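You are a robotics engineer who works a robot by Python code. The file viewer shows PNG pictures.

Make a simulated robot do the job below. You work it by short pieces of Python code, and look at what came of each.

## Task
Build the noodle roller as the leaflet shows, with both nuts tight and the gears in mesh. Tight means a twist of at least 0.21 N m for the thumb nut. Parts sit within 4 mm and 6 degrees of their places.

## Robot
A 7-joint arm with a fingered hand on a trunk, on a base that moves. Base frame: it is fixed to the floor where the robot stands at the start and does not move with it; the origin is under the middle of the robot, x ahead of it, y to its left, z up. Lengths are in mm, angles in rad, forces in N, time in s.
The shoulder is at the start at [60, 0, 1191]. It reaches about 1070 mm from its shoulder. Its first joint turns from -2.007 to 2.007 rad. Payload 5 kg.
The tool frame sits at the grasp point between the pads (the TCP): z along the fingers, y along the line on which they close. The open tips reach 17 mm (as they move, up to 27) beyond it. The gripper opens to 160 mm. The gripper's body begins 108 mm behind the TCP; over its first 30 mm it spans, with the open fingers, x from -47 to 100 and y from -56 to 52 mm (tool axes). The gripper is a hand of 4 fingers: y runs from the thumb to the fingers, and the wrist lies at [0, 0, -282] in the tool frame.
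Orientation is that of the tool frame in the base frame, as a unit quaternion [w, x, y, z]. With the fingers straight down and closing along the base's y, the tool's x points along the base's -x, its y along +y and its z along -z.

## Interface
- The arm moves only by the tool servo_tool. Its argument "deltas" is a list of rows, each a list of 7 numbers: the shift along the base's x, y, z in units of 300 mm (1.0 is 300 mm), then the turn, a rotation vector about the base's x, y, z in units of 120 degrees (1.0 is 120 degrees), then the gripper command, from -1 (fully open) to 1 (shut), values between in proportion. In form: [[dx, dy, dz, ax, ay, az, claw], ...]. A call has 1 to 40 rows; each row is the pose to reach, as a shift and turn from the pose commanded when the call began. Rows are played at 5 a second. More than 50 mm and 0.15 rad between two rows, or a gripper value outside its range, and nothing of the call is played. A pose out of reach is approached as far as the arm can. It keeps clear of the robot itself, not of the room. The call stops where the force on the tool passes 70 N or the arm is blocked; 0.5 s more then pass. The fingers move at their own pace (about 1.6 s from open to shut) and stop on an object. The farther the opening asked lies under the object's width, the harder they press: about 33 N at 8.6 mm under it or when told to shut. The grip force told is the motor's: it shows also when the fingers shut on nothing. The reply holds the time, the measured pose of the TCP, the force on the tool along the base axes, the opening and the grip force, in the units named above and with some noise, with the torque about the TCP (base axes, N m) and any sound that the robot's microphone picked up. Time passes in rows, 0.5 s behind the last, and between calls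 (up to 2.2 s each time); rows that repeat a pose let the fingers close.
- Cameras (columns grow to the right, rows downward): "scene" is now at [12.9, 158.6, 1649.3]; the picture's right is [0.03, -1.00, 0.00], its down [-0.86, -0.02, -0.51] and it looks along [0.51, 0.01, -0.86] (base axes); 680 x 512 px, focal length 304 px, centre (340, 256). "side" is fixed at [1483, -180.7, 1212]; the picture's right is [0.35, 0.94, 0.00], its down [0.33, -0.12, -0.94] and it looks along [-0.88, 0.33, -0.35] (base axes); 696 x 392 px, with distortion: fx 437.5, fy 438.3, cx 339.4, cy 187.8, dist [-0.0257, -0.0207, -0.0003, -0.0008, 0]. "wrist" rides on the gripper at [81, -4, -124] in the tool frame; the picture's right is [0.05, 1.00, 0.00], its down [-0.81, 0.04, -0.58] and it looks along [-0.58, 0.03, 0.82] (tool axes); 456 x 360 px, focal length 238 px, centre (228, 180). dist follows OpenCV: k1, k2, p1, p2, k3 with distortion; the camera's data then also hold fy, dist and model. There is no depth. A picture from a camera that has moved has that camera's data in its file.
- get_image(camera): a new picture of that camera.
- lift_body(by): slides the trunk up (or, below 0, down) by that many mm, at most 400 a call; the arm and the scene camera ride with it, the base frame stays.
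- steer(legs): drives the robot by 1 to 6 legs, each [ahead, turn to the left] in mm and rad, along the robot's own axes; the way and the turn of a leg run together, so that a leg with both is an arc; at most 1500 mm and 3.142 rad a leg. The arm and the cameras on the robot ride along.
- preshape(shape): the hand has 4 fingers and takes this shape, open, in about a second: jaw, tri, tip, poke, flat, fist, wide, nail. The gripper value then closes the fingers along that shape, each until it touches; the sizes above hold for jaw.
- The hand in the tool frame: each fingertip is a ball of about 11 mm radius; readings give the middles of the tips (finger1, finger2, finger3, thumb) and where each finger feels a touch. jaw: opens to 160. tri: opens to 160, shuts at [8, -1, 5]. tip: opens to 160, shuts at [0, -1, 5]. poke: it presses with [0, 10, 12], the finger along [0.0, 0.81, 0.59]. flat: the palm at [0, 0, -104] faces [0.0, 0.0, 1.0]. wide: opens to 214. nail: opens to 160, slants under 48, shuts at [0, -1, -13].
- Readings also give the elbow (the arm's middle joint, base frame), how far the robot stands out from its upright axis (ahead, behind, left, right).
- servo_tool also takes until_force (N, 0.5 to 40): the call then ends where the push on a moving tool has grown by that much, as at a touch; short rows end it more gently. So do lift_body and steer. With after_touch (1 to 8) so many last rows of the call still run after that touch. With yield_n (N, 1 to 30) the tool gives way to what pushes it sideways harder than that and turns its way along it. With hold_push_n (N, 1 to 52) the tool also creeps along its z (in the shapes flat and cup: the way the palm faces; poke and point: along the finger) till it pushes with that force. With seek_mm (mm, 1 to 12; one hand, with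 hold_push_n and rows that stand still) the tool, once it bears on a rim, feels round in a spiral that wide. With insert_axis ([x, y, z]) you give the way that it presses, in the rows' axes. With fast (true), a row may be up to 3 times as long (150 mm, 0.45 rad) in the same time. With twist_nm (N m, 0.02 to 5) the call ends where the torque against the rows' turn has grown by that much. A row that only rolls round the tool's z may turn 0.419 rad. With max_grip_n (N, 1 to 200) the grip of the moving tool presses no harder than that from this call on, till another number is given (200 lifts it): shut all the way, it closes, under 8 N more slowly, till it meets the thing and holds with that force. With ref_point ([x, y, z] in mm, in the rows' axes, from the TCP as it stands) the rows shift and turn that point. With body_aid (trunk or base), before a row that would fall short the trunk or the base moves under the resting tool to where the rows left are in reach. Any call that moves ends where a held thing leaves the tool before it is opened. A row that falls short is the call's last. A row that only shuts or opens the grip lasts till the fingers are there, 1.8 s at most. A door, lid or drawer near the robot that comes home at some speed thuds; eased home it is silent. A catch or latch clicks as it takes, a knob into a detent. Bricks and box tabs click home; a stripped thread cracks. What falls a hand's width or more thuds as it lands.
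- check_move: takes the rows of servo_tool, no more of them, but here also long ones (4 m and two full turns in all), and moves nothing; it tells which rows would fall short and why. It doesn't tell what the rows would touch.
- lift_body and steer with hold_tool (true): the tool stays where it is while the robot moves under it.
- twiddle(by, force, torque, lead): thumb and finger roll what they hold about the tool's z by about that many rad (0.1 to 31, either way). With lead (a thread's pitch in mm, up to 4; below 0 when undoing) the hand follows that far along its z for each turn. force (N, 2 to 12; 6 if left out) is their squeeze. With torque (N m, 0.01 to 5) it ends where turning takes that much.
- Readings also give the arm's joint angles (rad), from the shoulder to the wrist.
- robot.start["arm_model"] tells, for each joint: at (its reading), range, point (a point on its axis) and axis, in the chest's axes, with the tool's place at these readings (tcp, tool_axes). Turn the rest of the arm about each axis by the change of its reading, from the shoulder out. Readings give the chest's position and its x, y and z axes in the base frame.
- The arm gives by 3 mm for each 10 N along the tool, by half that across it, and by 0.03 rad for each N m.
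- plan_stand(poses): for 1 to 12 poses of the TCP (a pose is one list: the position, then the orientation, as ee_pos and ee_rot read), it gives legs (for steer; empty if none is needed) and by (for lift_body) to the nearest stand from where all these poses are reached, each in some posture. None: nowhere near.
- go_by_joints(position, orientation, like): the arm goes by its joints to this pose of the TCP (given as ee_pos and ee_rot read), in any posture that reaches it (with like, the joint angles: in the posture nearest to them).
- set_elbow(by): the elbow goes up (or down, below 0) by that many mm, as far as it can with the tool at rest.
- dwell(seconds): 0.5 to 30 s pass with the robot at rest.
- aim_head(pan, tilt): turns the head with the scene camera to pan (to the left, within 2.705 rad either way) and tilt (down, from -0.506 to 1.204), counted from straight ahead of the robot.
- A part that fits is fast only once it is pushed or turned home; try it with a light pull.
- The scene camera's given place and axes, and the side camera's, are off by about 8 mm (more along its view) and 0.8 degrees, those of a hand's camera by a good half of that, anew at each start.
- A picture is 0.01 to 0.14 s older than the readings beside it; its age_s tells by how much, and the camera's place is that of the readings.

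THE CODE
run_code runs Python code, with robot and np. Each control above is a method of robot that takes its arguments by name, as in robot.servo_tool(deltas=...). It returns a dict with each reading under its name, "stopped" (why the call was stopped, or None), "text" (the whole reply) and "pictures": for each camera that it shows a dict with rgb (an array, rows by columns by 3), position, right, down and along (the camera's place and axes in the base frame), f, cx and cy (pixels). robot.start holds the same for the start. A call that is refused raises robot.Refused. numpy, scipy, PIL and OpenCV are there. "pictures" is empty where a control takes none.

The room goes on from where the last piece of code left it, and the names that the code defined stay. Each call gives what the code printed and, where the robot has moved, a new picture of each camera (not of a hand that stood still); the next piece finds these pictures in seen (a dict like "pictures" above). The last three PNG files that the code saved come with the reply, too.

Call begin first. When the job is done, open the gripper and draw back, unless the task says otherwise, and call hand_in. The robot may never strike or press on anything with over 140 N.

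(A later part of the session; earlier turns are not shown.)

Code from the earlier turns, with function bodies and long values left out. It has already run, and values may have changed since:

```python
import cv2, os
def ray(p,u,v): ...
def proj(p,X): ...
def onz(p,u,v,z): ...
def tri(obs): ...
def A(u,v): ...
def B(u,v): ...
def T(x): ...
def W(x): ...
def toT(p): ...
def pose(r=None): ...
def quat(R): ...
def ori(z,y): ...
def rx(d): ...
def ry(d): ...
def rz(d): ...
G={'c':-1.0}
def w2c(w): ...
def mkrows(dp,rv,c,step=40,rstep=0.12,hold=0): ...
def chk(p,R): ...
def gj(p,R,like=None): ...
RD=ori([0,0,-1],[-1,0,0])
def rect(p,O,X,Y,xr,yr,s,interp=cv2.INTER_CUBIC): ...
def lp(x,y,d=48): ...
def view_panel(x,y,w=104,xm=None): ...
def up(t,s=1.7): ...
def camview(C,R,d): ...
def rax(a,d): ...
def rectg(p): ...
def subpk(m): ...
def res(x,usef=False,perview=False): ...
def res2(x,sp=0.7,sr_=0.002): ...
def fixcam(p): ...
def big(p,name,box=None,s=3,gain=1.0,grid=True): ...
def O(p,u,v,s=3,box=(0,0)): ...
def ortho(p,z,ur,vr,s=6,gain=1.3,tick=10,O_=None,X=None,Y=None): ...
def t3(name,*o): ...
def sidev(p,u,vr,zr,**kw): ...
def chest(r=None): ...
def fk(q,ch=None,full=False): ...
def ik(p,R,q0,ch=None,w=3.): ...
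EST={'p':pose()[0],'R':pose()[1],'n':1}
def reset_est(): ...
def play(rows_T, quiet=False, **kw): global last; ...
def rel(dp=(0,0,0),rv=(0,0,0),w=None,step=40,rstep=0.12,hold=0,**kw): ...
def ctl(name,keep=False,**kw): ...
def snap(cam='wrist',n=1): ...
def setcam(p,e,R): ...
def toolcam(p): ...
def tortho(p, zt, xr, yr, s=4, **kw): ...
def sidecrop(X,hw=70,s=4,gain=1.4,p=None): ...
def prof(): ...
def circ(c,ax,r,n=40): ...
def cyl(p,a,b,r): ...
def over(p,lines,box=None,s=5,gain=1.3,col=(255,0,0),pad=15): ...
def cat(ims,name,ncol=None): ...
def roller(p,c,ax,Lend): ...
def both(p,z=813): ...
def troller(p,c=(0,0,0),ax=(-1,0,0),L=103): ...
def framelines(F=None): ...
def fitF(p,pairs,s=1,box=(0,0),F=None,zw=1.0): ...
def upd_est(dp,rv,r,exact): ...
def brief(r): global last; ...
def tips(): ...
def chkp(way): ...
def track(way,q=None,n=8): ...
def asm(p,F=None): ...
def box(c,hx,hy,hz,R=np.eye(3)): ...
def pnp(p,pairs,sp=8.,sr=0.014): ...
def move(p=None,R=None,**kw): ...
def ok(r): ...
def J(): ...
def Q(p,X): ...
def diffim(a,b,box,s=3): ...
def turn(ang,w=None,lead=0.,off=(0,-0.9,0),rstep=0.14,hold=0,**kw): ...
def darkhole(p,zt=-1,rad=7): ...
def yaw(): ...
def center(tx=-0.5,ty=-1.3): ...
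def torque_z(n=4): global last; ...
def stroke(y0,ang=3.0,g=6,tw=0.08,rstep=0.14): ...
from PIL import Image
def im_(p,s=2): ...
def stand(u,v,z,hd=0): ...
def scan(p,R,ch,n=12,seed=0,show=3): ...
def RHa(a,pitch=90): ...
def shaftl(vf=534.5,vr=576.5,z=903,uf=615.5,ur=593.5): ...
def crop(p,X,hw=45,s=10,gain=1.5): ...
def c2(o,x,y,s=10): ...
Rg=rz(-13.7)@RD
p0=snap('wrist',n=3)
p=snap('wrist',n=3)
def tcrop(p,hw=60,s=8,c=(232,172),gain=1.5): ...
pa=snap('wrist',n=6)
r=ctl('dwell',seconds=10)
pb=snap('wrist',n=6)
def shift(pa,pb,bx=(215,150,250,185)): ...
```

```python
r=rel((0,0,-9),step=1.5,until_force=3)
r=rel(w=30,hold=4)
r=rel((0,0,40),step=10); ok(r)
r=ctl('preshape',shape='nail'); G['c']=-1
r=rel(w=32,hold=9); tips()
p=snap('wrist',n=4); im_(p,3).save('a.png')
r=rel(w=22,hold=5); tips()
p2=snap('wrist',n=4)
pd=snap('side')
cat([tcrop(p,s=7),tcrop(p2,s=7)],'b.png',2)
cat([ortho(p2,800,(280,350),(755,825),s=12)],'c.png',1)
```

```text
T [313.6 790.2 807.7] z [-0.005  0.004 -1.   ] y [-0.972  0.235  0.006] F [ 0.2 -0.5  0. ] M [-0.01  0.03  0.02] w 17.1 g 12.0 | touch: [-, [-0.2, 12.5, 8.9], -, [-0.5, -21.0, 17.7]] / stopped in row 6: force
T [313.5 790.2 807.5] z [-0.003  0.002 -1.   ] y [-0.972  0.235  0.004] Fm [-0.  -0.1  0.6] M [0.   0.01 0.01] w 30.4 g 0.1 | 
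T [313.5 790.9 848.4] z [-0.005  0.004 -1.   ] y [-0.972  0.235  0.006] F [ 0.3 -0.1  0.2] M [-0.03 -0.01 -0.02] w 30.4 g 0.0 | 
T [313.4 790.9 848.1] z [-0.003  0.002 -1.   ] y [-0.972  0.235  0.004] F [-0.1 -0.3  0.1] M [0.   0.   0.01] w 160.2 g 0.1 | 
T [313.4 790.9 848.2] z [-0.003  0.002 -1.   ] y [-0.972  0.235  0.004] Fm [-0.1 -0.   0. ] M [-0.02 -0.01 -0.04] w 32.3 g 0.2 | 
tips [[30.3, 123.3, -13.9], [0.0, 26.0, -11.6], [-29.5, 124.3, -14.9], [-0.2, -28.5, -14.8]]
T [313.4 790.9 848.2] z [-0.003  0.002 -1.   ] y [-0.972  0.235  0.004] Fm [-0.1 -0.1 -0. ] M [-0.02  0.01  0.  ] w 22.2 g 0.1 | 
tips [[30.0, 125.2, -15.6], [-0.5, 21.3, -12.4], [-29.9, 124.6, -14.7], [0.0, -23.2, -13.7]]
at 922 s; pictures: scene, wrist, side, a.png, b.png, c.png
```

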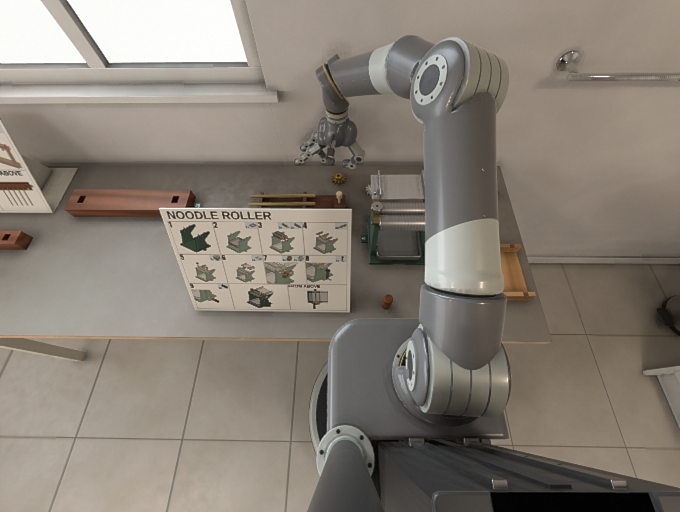

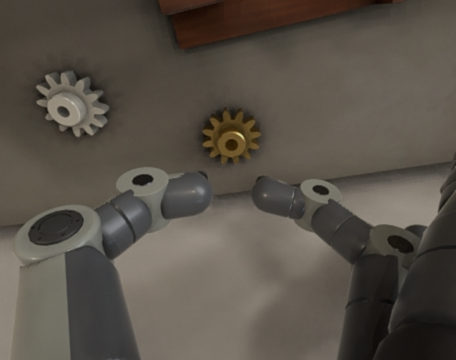

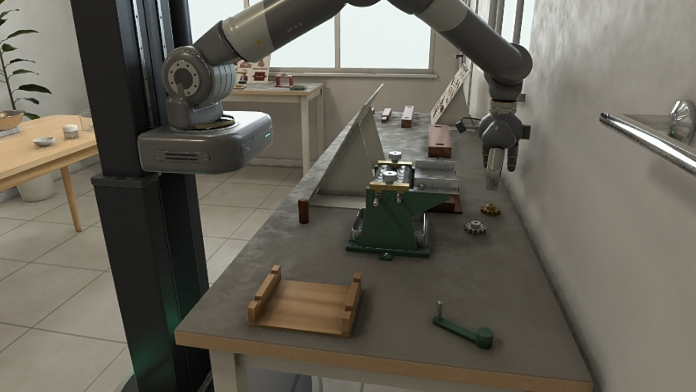

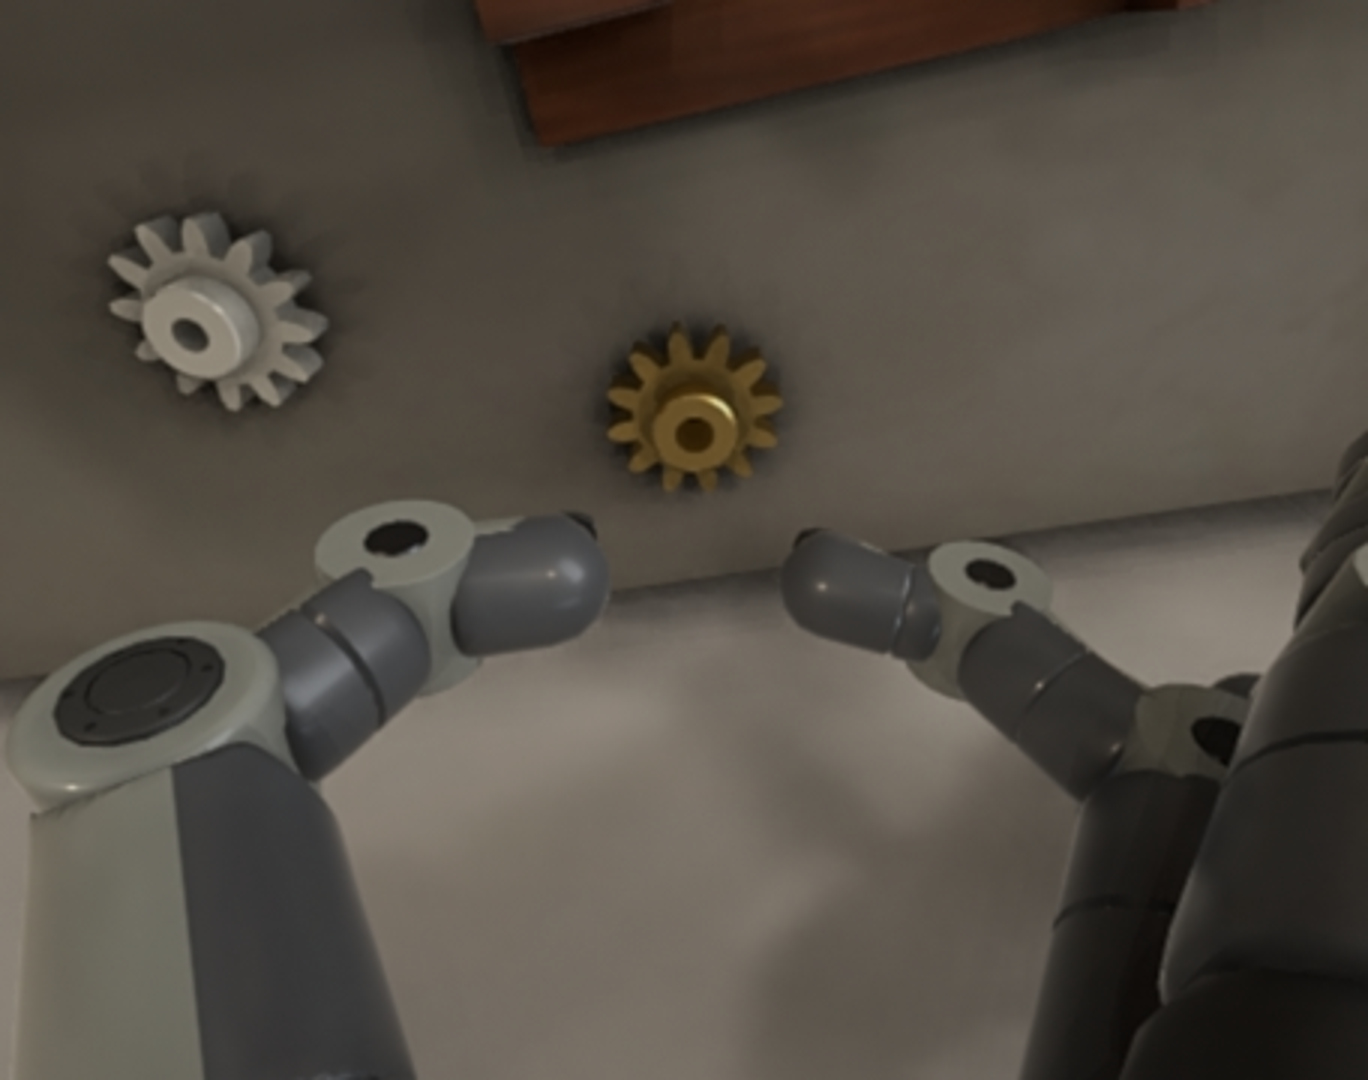

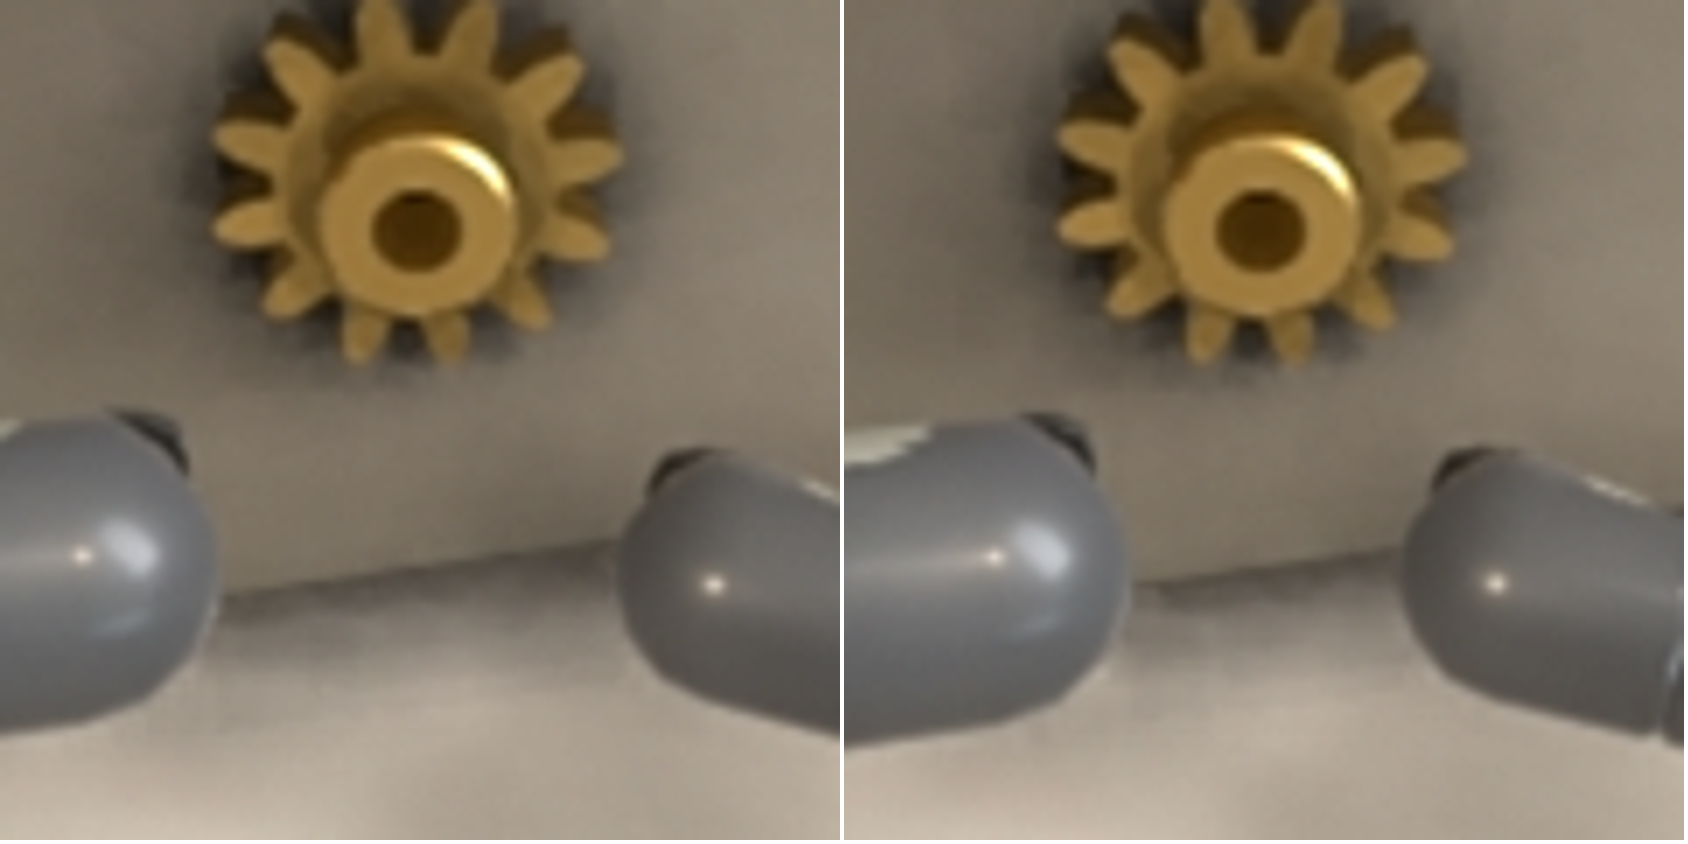

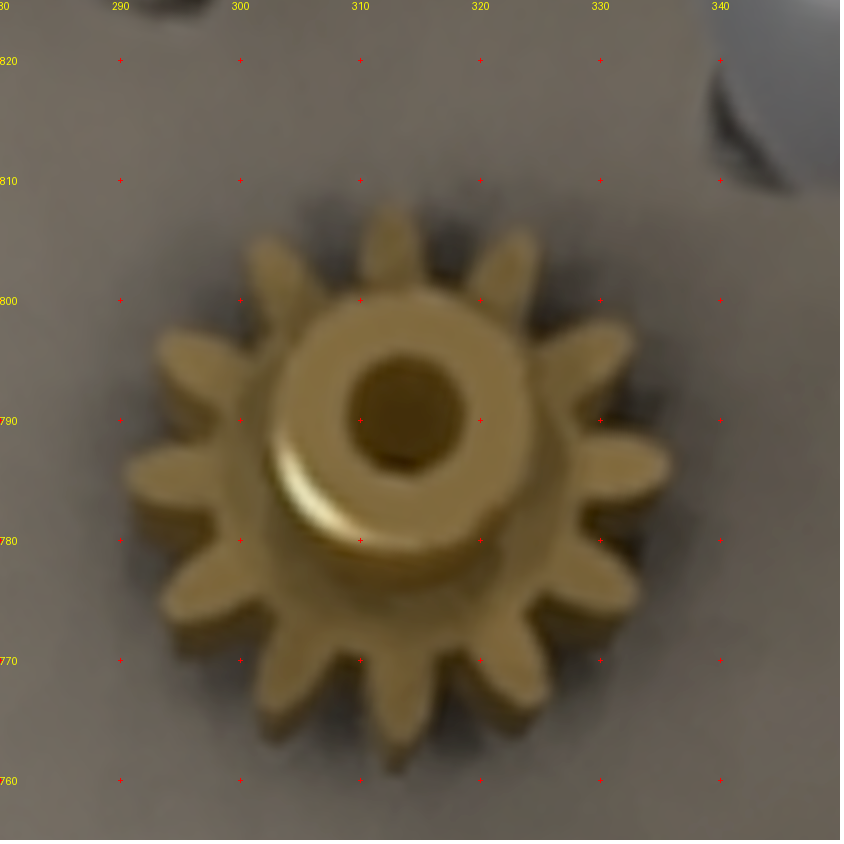

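```python
a=tortho(p2,-1,(-20,20),(-35,35),s=12)
r=rel(w=29,hold=3)
gc=np.array([313.7,790.5,0])+0.8*Rg[:,1]
r=move((gc[0],gc[1],806),Rg,step=8,hold=1,until_force=4); ok(r)
p=snap('wrist',n=4)
b=tortho(p,EST['p'][2]-800,(-20,20),(-35,35),s=12)
cat([a,b],'a.png',2)
r=rel((0,0,-8),step=3,until_force=3)
r=rel((0,0,-12),step=1.0,until_force=2.5)
tips()
p=snap('wrist',n=3)
cat([tcrop(p,s=7)],'b.png',1)
```

```text
T [313.4 790.9 848.2] z [-0.003  0.002 -1.   ] y [-0.972  0.235  0.004] Fm [ 0.  -0.  -0.1] M [ 0.01 -0.01 -0.02] w 27.8 g 0.1 | 
T [313.1 790.4 805.4] z [ 0.005  0.004 -1.   ] y [-0.972  0.234 -0.004] F [-0.3  0.5  0. ] M [ 0.03  0.02 -0.01] w 27.8 g 0.1 | 
T [313.3 791.6 798.8] z [ 0.005  0.004 -1.   ] y [-0.972  0.234 -0.004] F [-0.6  0.9 -0.2] M [-0.    0.02  0.  ] w 27.8 g 0.1 | 
T [312.8 789.9 789.1] z [ 0.004  0.005 -1.   ] y [-0.972  0.234 -0.002] F [-0.4 -0.3  2.2] M [-0.02  0.06  0.02] w 29.3 g 0.0 | touch: [-, [1.2, 17.5, -0.8], -, -] / stopped in row 12: force
tips [[30.0, 125.2, -15.6], [-0.1, 25.8, -12.2], [-29.9, 124.6, -14.7], [0.3, -27.9, -13.8]]
at 930 s; pictures: scene, wrist, side, a.png, b.png
```

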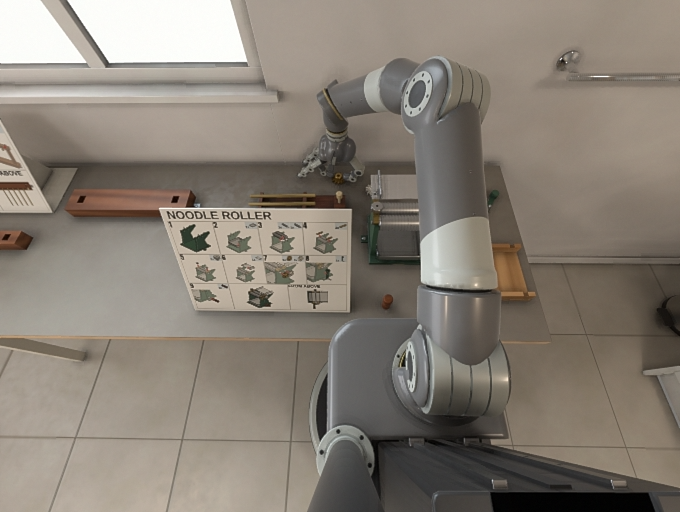

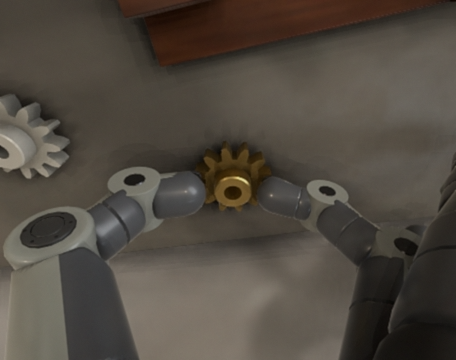

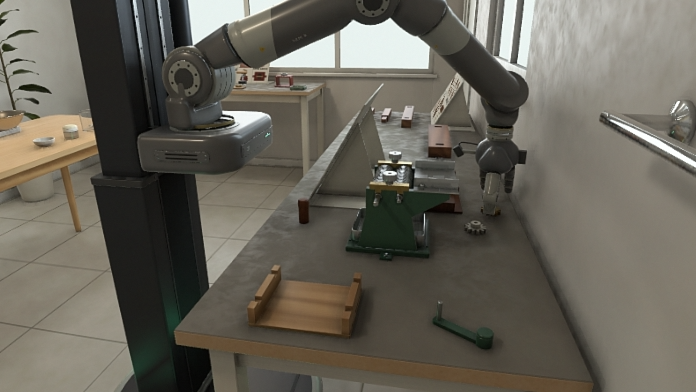

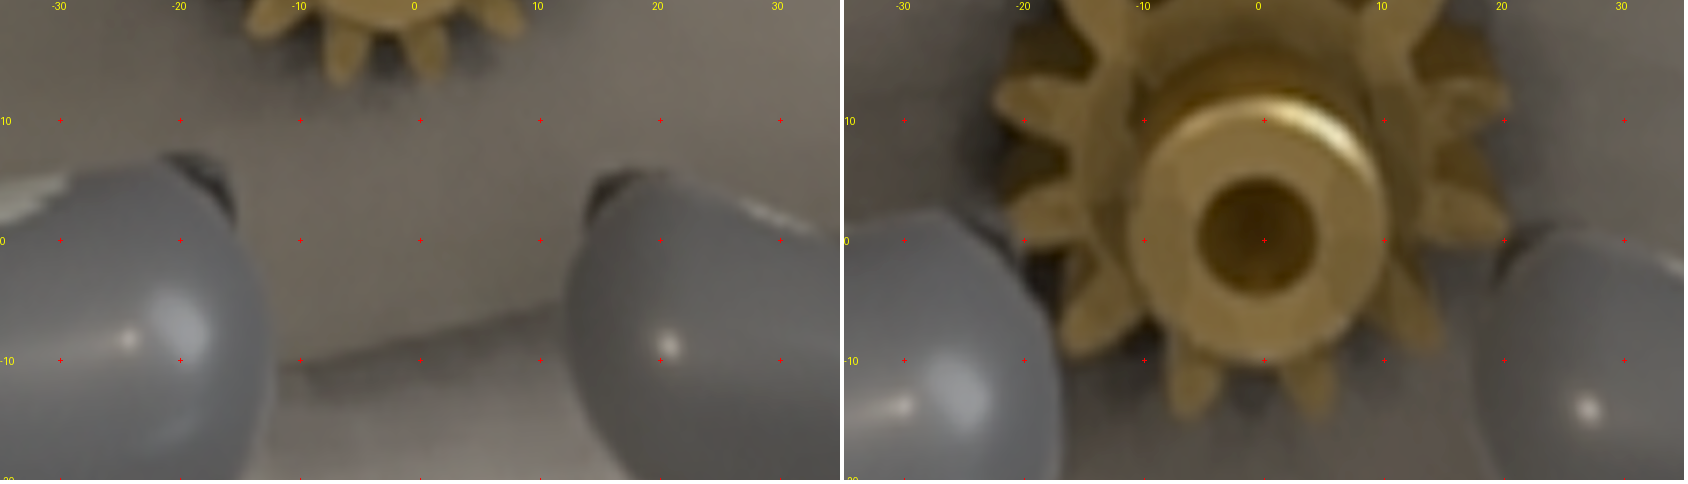

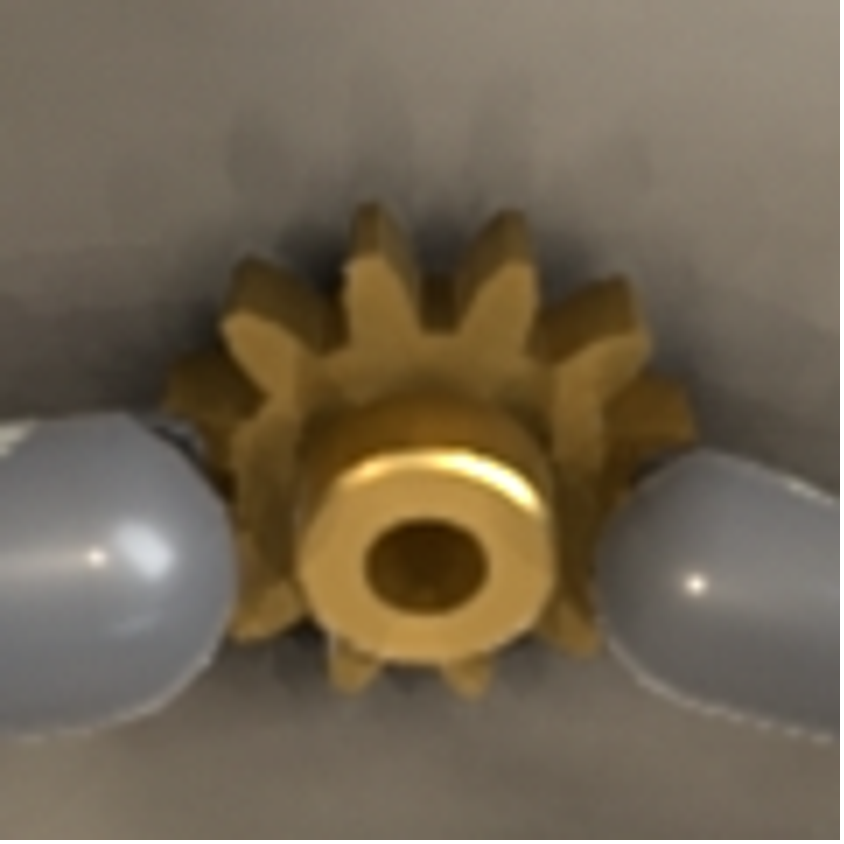

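```python
r=rel((0,0,0.3),w=24,hold=3)
r=rel(w=0,hold=9,max_grip_n=6); tips()
p0=snap('wrist',n=4)
r=rel(w=0,hold=5,max_grip_n=10); tips()
r=rel((0,0,7),step=2,hold=3); tips()
pa=snap('wrist',n=6)
r=ctl('dwell',seconds=10); tips()
pb=snap('wrist',n=6)
bx=(218,165,248,205)
print(shift(p0,pa,bx),shift(pa,pb,bx))
cat([tcrop(pa,s=7,c=(232,182)),tcrop(pb,s=7,c=(232,182))],'a.png',2)
```

```text
T [312.9 790.  789.3] z [ 0.007  0.002 -1.   ] y [-0.972  0.235 -0.006] Fm [ 0.4 -0.1  0.9] M [-0.   -0.01  0.  ] w 23.7 g 0.2 | touch: [-, [2.1, 15.3, -0.8], -, -]
T [311.8 790.1 789.3] z [-0.008  0.003 -1.   ] y [-0.972  0.235  0.008] Fm [-0.5  0.1  1.2] M [ 0.03  0.38 -0.06] w 16.5 g 5.8 | touch: [[30.2, 100.7, 9.6], [0.4, 10.1, -11.3], [-29.8, 103.7, 9.8], [-0.3, -10.6, -10.4]]
tips [[30.0, 100.0, 2.0], [0.3, 18.6, -12.1], [-29.8, 105.0, 0.1], [0.5, -20.6, -14.0]]
T [311.7 790.1 789.3] z [-0.008  0.003 -1.   ] y [-0.972  0.235  0.008] Fm [-1.6  0.5  2.5] M [0.04 0.35 0.01] w 15.8 g 10.2 | touch: [[30.3, 99.9, 10.2], [-0.8, 9.9, -11.4], [-29.8, 103.5, 9.9], [-0.6, -10.7, -11.1]]
tips [[30.0, 100.0, 2.0], [0.0, 18.6, -11.9], [-29.8, 105.0, 0.1], [0.5, -20.6, -14.0]]
T [313.4 791.1 795.5] z [ 0.006  0.001 -1.   ] y [-0.972  0.234 -0.005] Fm [ 0.2  0.1 -1.2] M [0.04 0.   0.01] w 15.3 g 9.7 | touch: [-, [-0.4, 10.1, -11.7], -, [0.4, -11.3, -9.2]]
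tips [[29.7, 94.9, 3.4], [0.0, 18.6, -11.9], [-31.0, 104.3, 0.9], [0.5, -20.6, -14.0]]
T [313.3 791.1 795.5] z [ 0.005  0.004 -1.   ] y [-0.972  0.235 -0.004] Fm [ 0.   0.  -1.2] M [-0.01  0.    0.02] w 15.3 g 9.3 | touch: [-, [0.3, 10.0, -11.3], -, [-0.6, -10.7, -10.8]]
tips [[29.7, 94.9, 3.4], [0.0, 18.6, -11.9], [-31.0, 104.3, 0.9], [0.5, -20.6, -14.0]]
(array([-0.94, -0.26], dtype=float32), 0.993) (array([-0.01, -0.01], dtype=float32), 1.0)
at 946 s; pictures: scene, wrist, side, a.png
```

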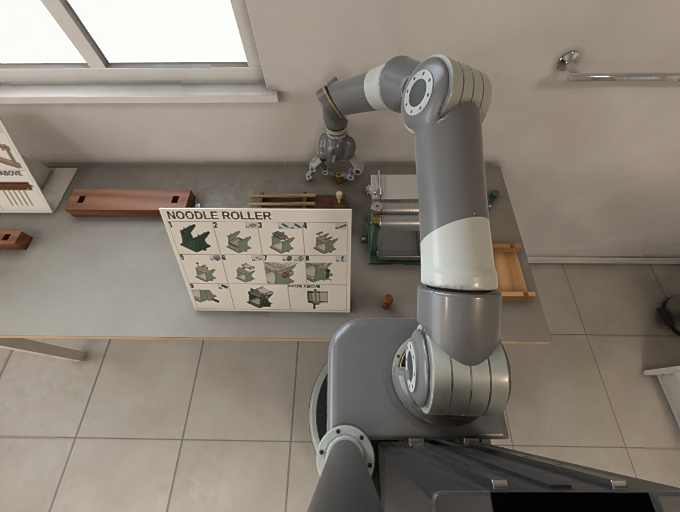

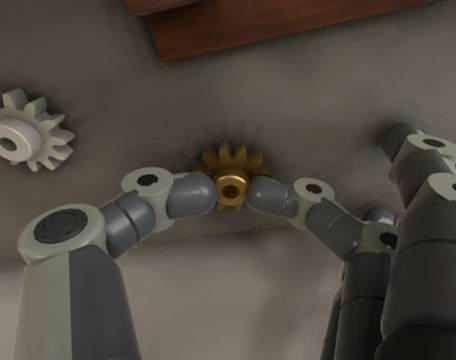

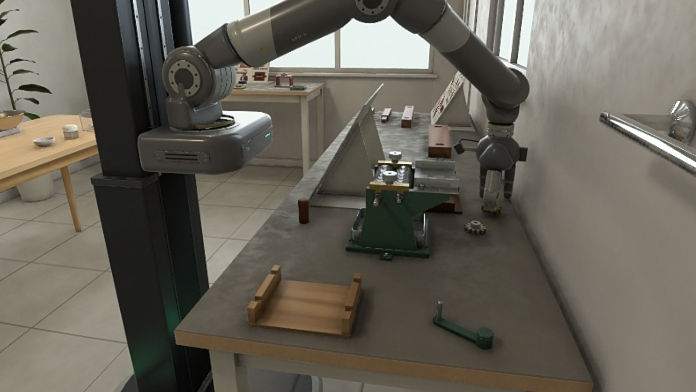

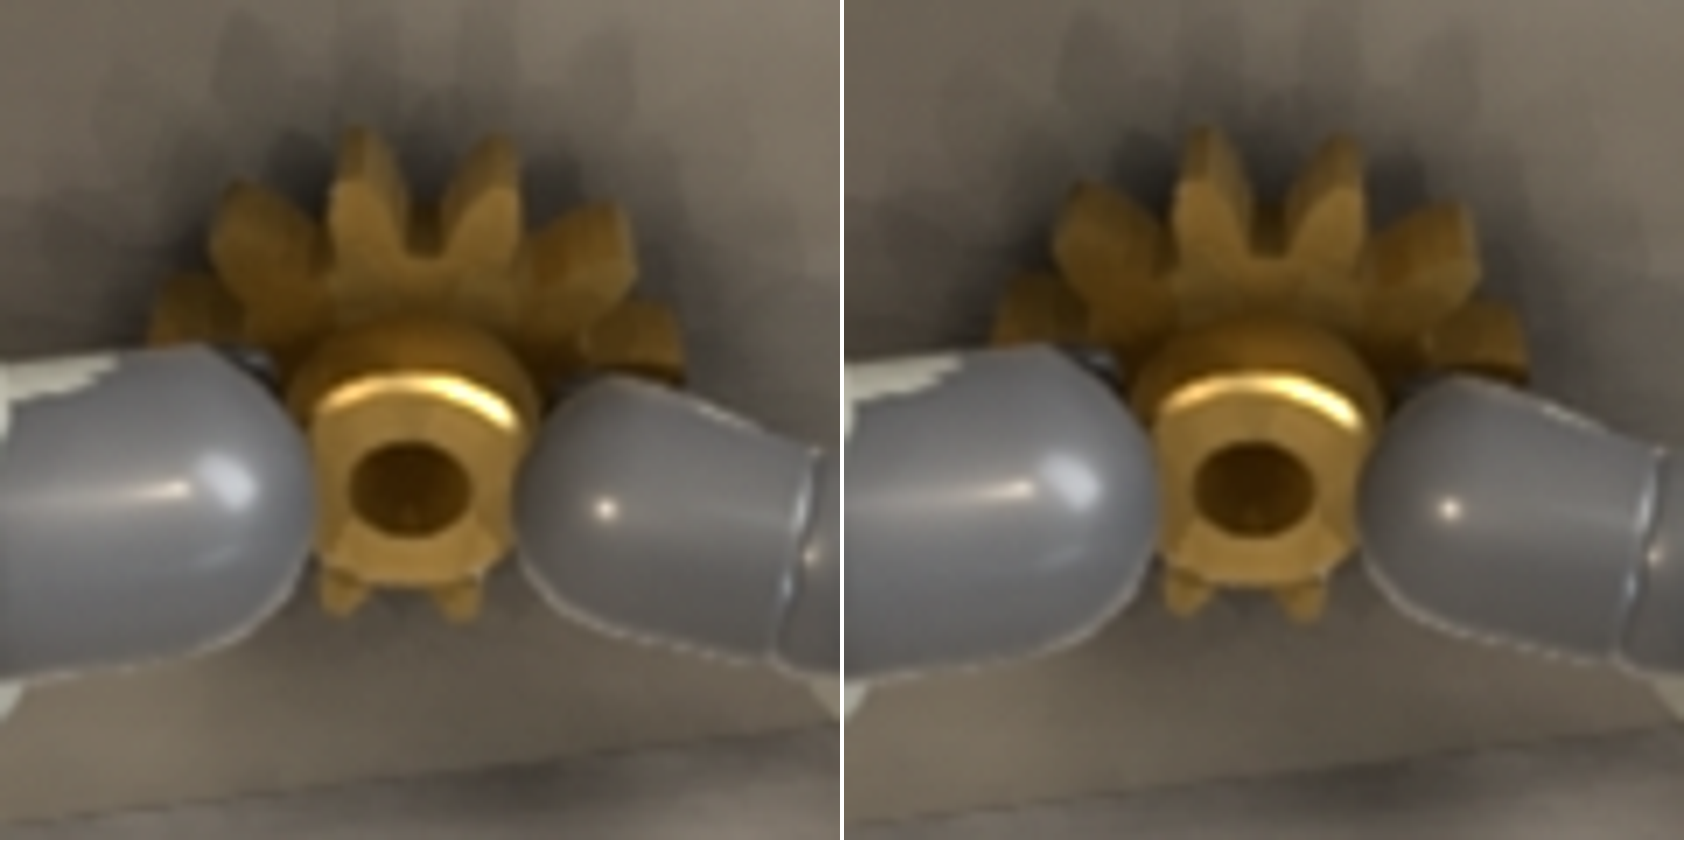

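```python
def gearlines(c,R=np.eye(3),ph=15,bore=5.0):
    # c: centre of the disc's hub-side face in the tool frame; axis R[:,2] points away from the hand
    L=[]; t=np.linspace(0,2*np.pi,49)
    for z_,r_ in ((-10,bore),(-10,10.3),(0,11)):
        L.append(np.c_[r_*np.cos(t),r_*np.sin(t),np.full(49,z_)]@R.T+c)
    for k in range(12):
        a_=np.radians(ph+30*k); e=np.array([np.cos(a_),np.sin(a_),0]); n=np.array([-np.sin(a_),np.cos(a_),0])
        pts=np.array([16.3*e+2.7*n,20*e+2.5*n,24*e+0.8*n,24*e-0.8*n,20*e-2.5*n,16.3*e-2.7*n])
        L.append(pts@R.T+c)
        L.append(np.array([24*e,24*e+[0,0,10]])@R.T+c)
    return L
def tover(p,L,c=(232,182),hw=50,s=9,gain=1.8):
    return over(toolcam(p),L,(c[0]-hw,c[1]-hw,c[0]+hw,c[1]+hw),s,gain)
pGB=pb
cat([tortho(pb,-10.7,(-25,30),(-30,30),s=14,gain=1.8),tortho(pb,-0.7,(-25,30),(-30,30),s=14,gain=1.8)],'a.png',2)
r=move((313,789,860),Rg,step=10); ok(r)
r=move((330,785,870),RD,step=10); ok(r)
r=move((640,780,870),RD,step=20); ok(r)
r=move((690,640,900),RD,step=20,hold=1); ok(r); J()
pc=snap('wrist',n=6); print(shift(pb,pc,bx))
cat([tover(pc,gearlines(np.array([0,-0.6,-0.7])))],'b.png',1)
```

```text
T [312.7 788.3 859.1] z [-0.002 -0.003 -1.   ] y [-0.971  0.237  0.002] F [ 0.6 -0.4 -1.1] M [-0.02 -0.01 -0.04] w 15.1 g 10.3 | touch: [-, [0.7, 8.7, -11.1], -, [0.5, -11.6, -10.1]]
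T [330.4 785.7 870.7] z [ 0.  0. -1.] y [-1.     0.001  0.   ] F [-0.5  1.2 -1.5] M [-0.01 -0.03  0.01] w 15.0 g 9.5 | touch: [-, [-0.5, 9.5, -10.6], -, [-0.5, -11.4, -9.1]]
T [639.4 779.3 870.2] z [-0.003 -0.001 -1.   ] y [-1.     0.004  0.003] F [ 0.9  0.3 -1.7] M [ 0.01 -0.01 -0.01] w 14.6 g 10.2 | touch: [-, [0.2, 8.8, -9.8], -, [-0.4, -11.7, -8.5]]
T [689.5 639.8 900.1] z [ 0.  0. -1.] y [-1.     0.004  0.   ] F [ 0.9 -0.4 -0.5] M [-0.01  0.02  0.  ] w 14.6 g 10.2 | touch: [-, [-0.2, 9.6, -9.8], -, [-0.5, -11.4, -8.8]]
J [0.88, 0.611, 0.621, 1.845, -0.728, 0.977, -1.838] elbow [ 669.  324. 1419.] chest [ 496.   87. 1120.]
(array([-1.43, -0.47], dtype=float32), 0.923)
at 955 s; pictures: scene, wrist, side, a.png, b.png
```

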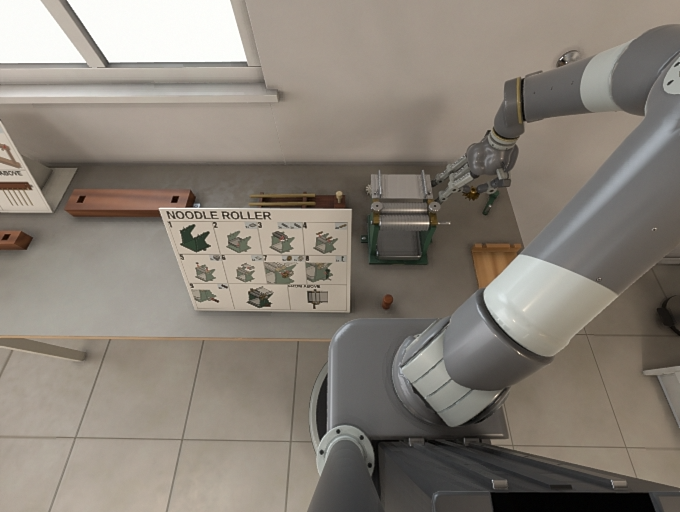

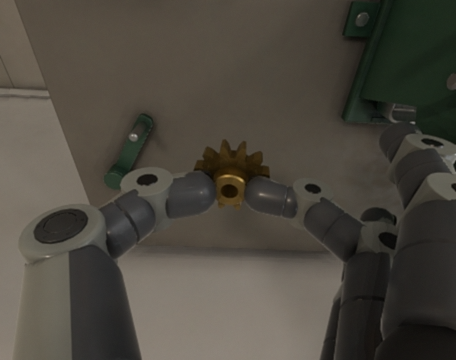

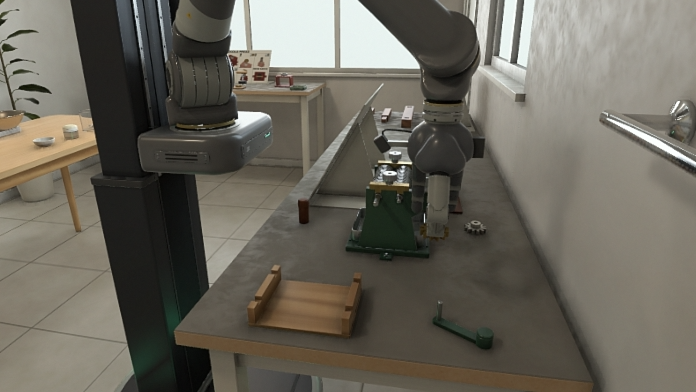

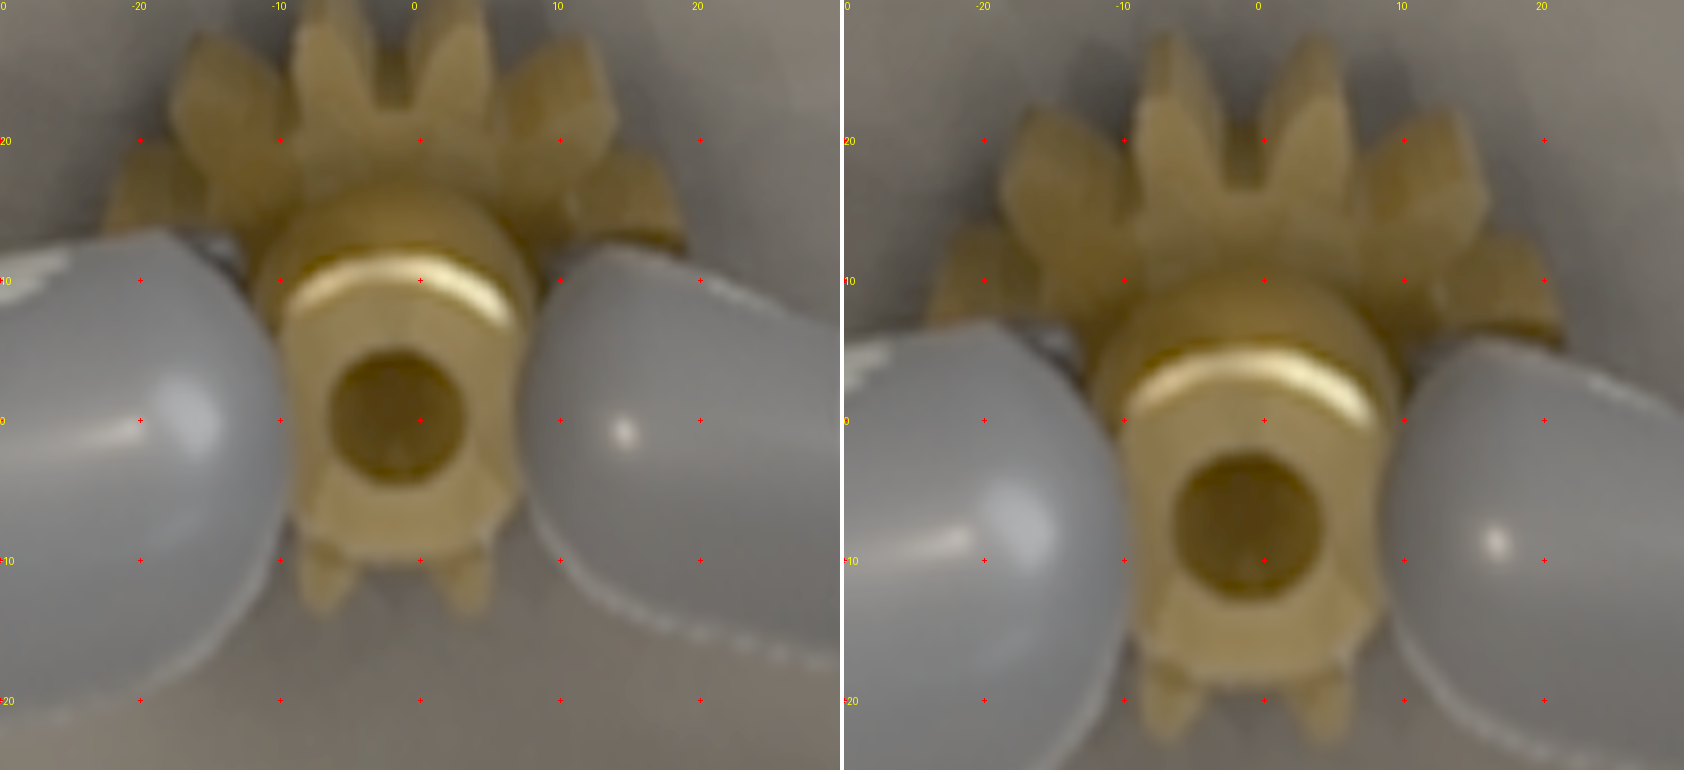

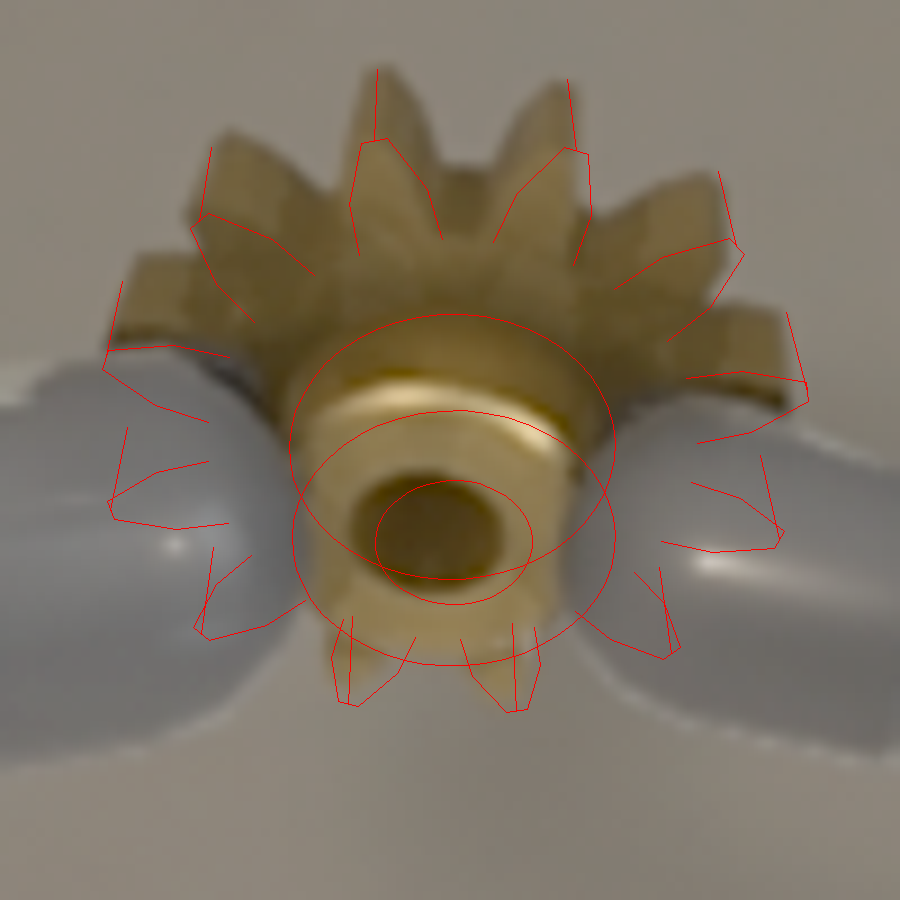

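```python
r=move((685,725,880),RD,step=20); ok(r)
r=move((685,725,800),RD,step=15); ok(r)
r=rel((0,0,-7),step=1.5,until_force=3)
print(r['stopped'])
r=rel((0,0,-6),step=1.0,until_force=3)
p=snap('wrist',n=3)
cat([tover(p,gearlines(np.array([0,-0.6,-0.7])))],'b.png',1)
```

```text
T [685.5 723.9 880.6] z [-0.001 -0.002 -1.   ] y [-1.     0.004  0.001] F [-0.9 -0.4 -0.9] M [ 0.01 -0.03  0.01] w 14.6 g 9.9 | touch: [-, [0.0, 8.7, -10.5], -, [-0.2, -12.0, -9.1]]
T [685.8 725.1 800.4] z [ 0.  0. -1.] y [-1.     0.004  0.   ] F [-0.4 -0.1 -1.2] M [ 0.01 -0.05 -0.01] w 14.5 g 9.7 | touch: [-, [0.1, 9.4, -9.1], -, [-1.0, -12.1, -8.6]]
T [686.1 724.7 796.8] z [ 0.002 -0.001 -1.   ] y [-1.     0.004 -0.002] F [ 0.3 -0.5 -0.8] M [ 0.01 -0.03 -0.02] w 14.1 g 9.4 | touch: [-, [1.0, 8.9, -3.9], -, [1.0, -12.1, -2.9]] / stopped in row 5: force
stopped in row 5: the force on the tool changed by as much as was asked; the commanded pose now lies on the row's line, as far along as the tool got
T [686.  724.7 796.6] z [ 0.002 -0.001 -1.   ] y [-1.     0.004 -0.002] F [-1.1 -0.3  0.2] M [ 0.02 -0.01 -0.03] w 13.4 g 10.0 | touch: [-, [0.4, 9.2, -5.6], -, [1.5, -11.7, -4.3]] / stopped in row 4: force
at 961 s; pictures: scene, wrist, side, b.png
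```

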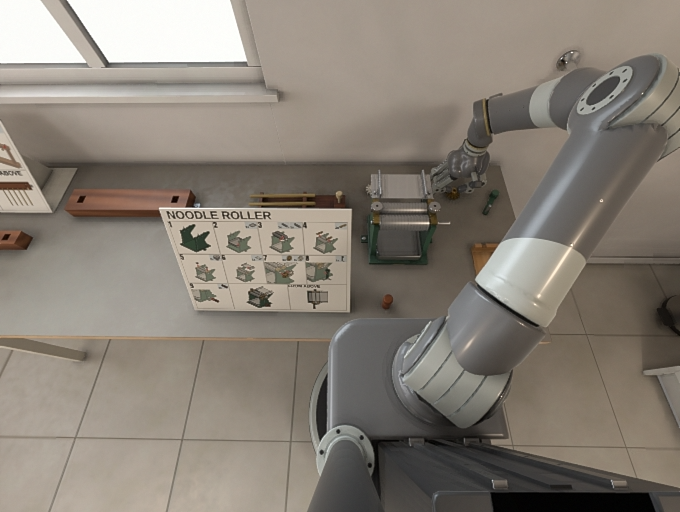

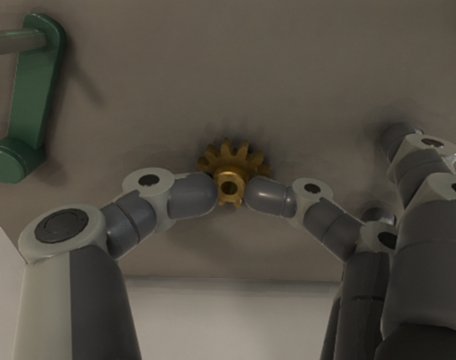

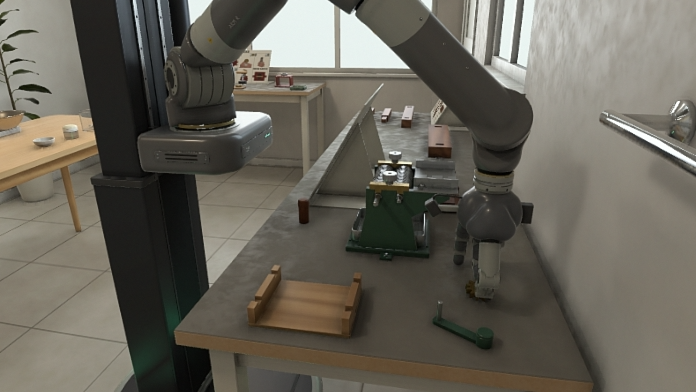

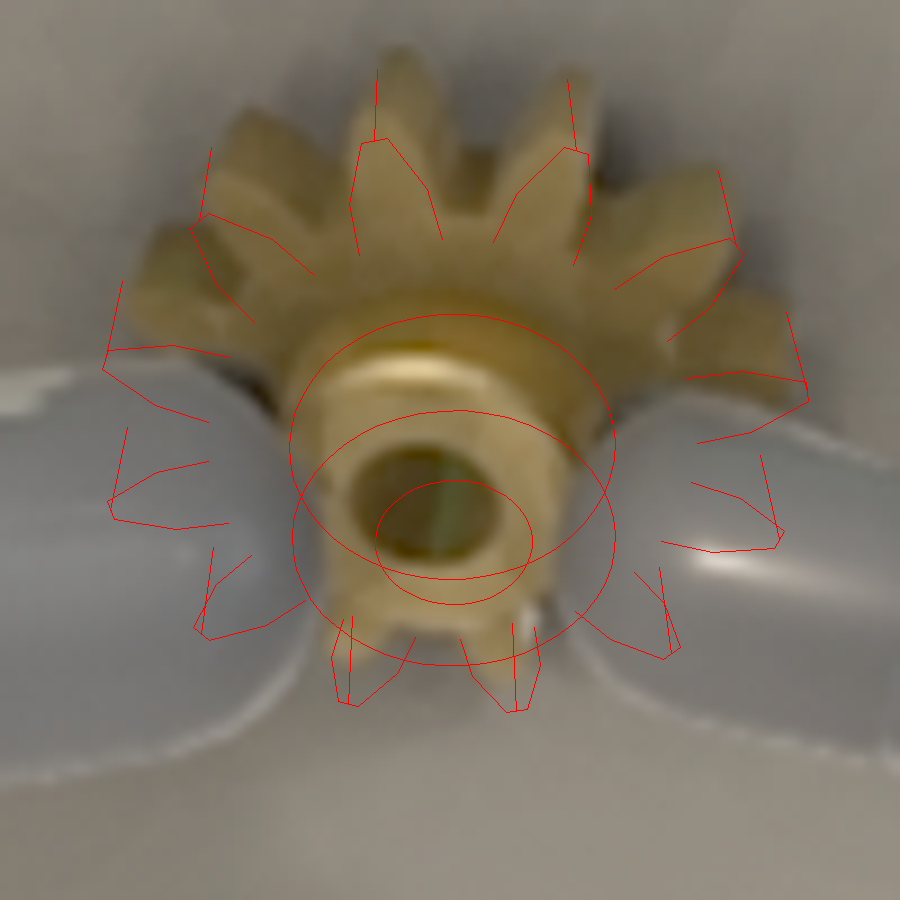

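```python
r=rel(w=20,hold=3)
r=rel(w=32,hold=3)
r=rel((0,0,45),step=10,hold=1); ok(r)
pG3=snap('wrist',n=4)
cat([ortho(pG3,800,(650,720),(690,760),s=12),ortho(pG3,790,(650,720),(690,760),s=12)],'a.png',2)
r=move((760,600,900),RD,step=25,hold=1); ok(r); J()
pR1=snap('wrist',n=4)
r=move((775,540,880),RD,step=25,hold=1); ok(r); J()
pR2=snap('wrist',n=4)
cat([ortho(pR1,813,(690,860),(460,560),s=9),ortho(pR2,813,(690,860),(460,560),s=9)],'b.png',1)
cat([sidecrop((775,513,805),45,10)],'c.png',1)
```

```text
T [685.  724.6 794.2] z [ 0.  0. -1.] y [-1.     0.004  0.   ] Fm [ 0.  -0.2  0.2] M [ 0.04 -0.01  0.01] w 20.7 g 0.1 | 
T [685.  724.6 794.2] z [ 0.  0. -1.] y [-1.     0.004  0.   ] Fm [ 0.1  0.2 -0.1] M [-0.    0.04  0.01] w 32.0 g 0.0 | 
T [684.2 724.5 840.1] z [ 0.  0. -1.] y [-1.     0.004  0.   ] F [ 0.1  0.5 -0.3] M [-0.02  0.02  0.01] w 32.0 g 0.0 | 
T [759.5 599.6 899.5] z [ 0.003 -0.004 -1.   ] y [-1.    -0.008 -0.002] F [-0.4 -0.3  1.2] M [-0.01 -0.01  0.  ] w 32.0 g 0.1 | 
J [1.026, 0.6, 0.611, 1.861, -0.716, 0.967, -2.0] elbow [ 691.  295. 1422.] chest [ 495.   87. 1120.]
T [775.  538.8 879.7] z [ 0.003 -0.006 -1.   ] y [-1.    -0.008 -0.003] F [-0.7  0.   0. ] M [ 0.04  0.   -0.01] w 32.0 g 0.1 | 
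J [1.155, 0.555, 0.63, 2.009, -0.714, 0.852, -2.011] elbow [ 694.  261. 1432.] chest [ 495.   87. 1120.]
at 969 s; pictures: scene, wrist, side, a.png, b.png, c.png
```

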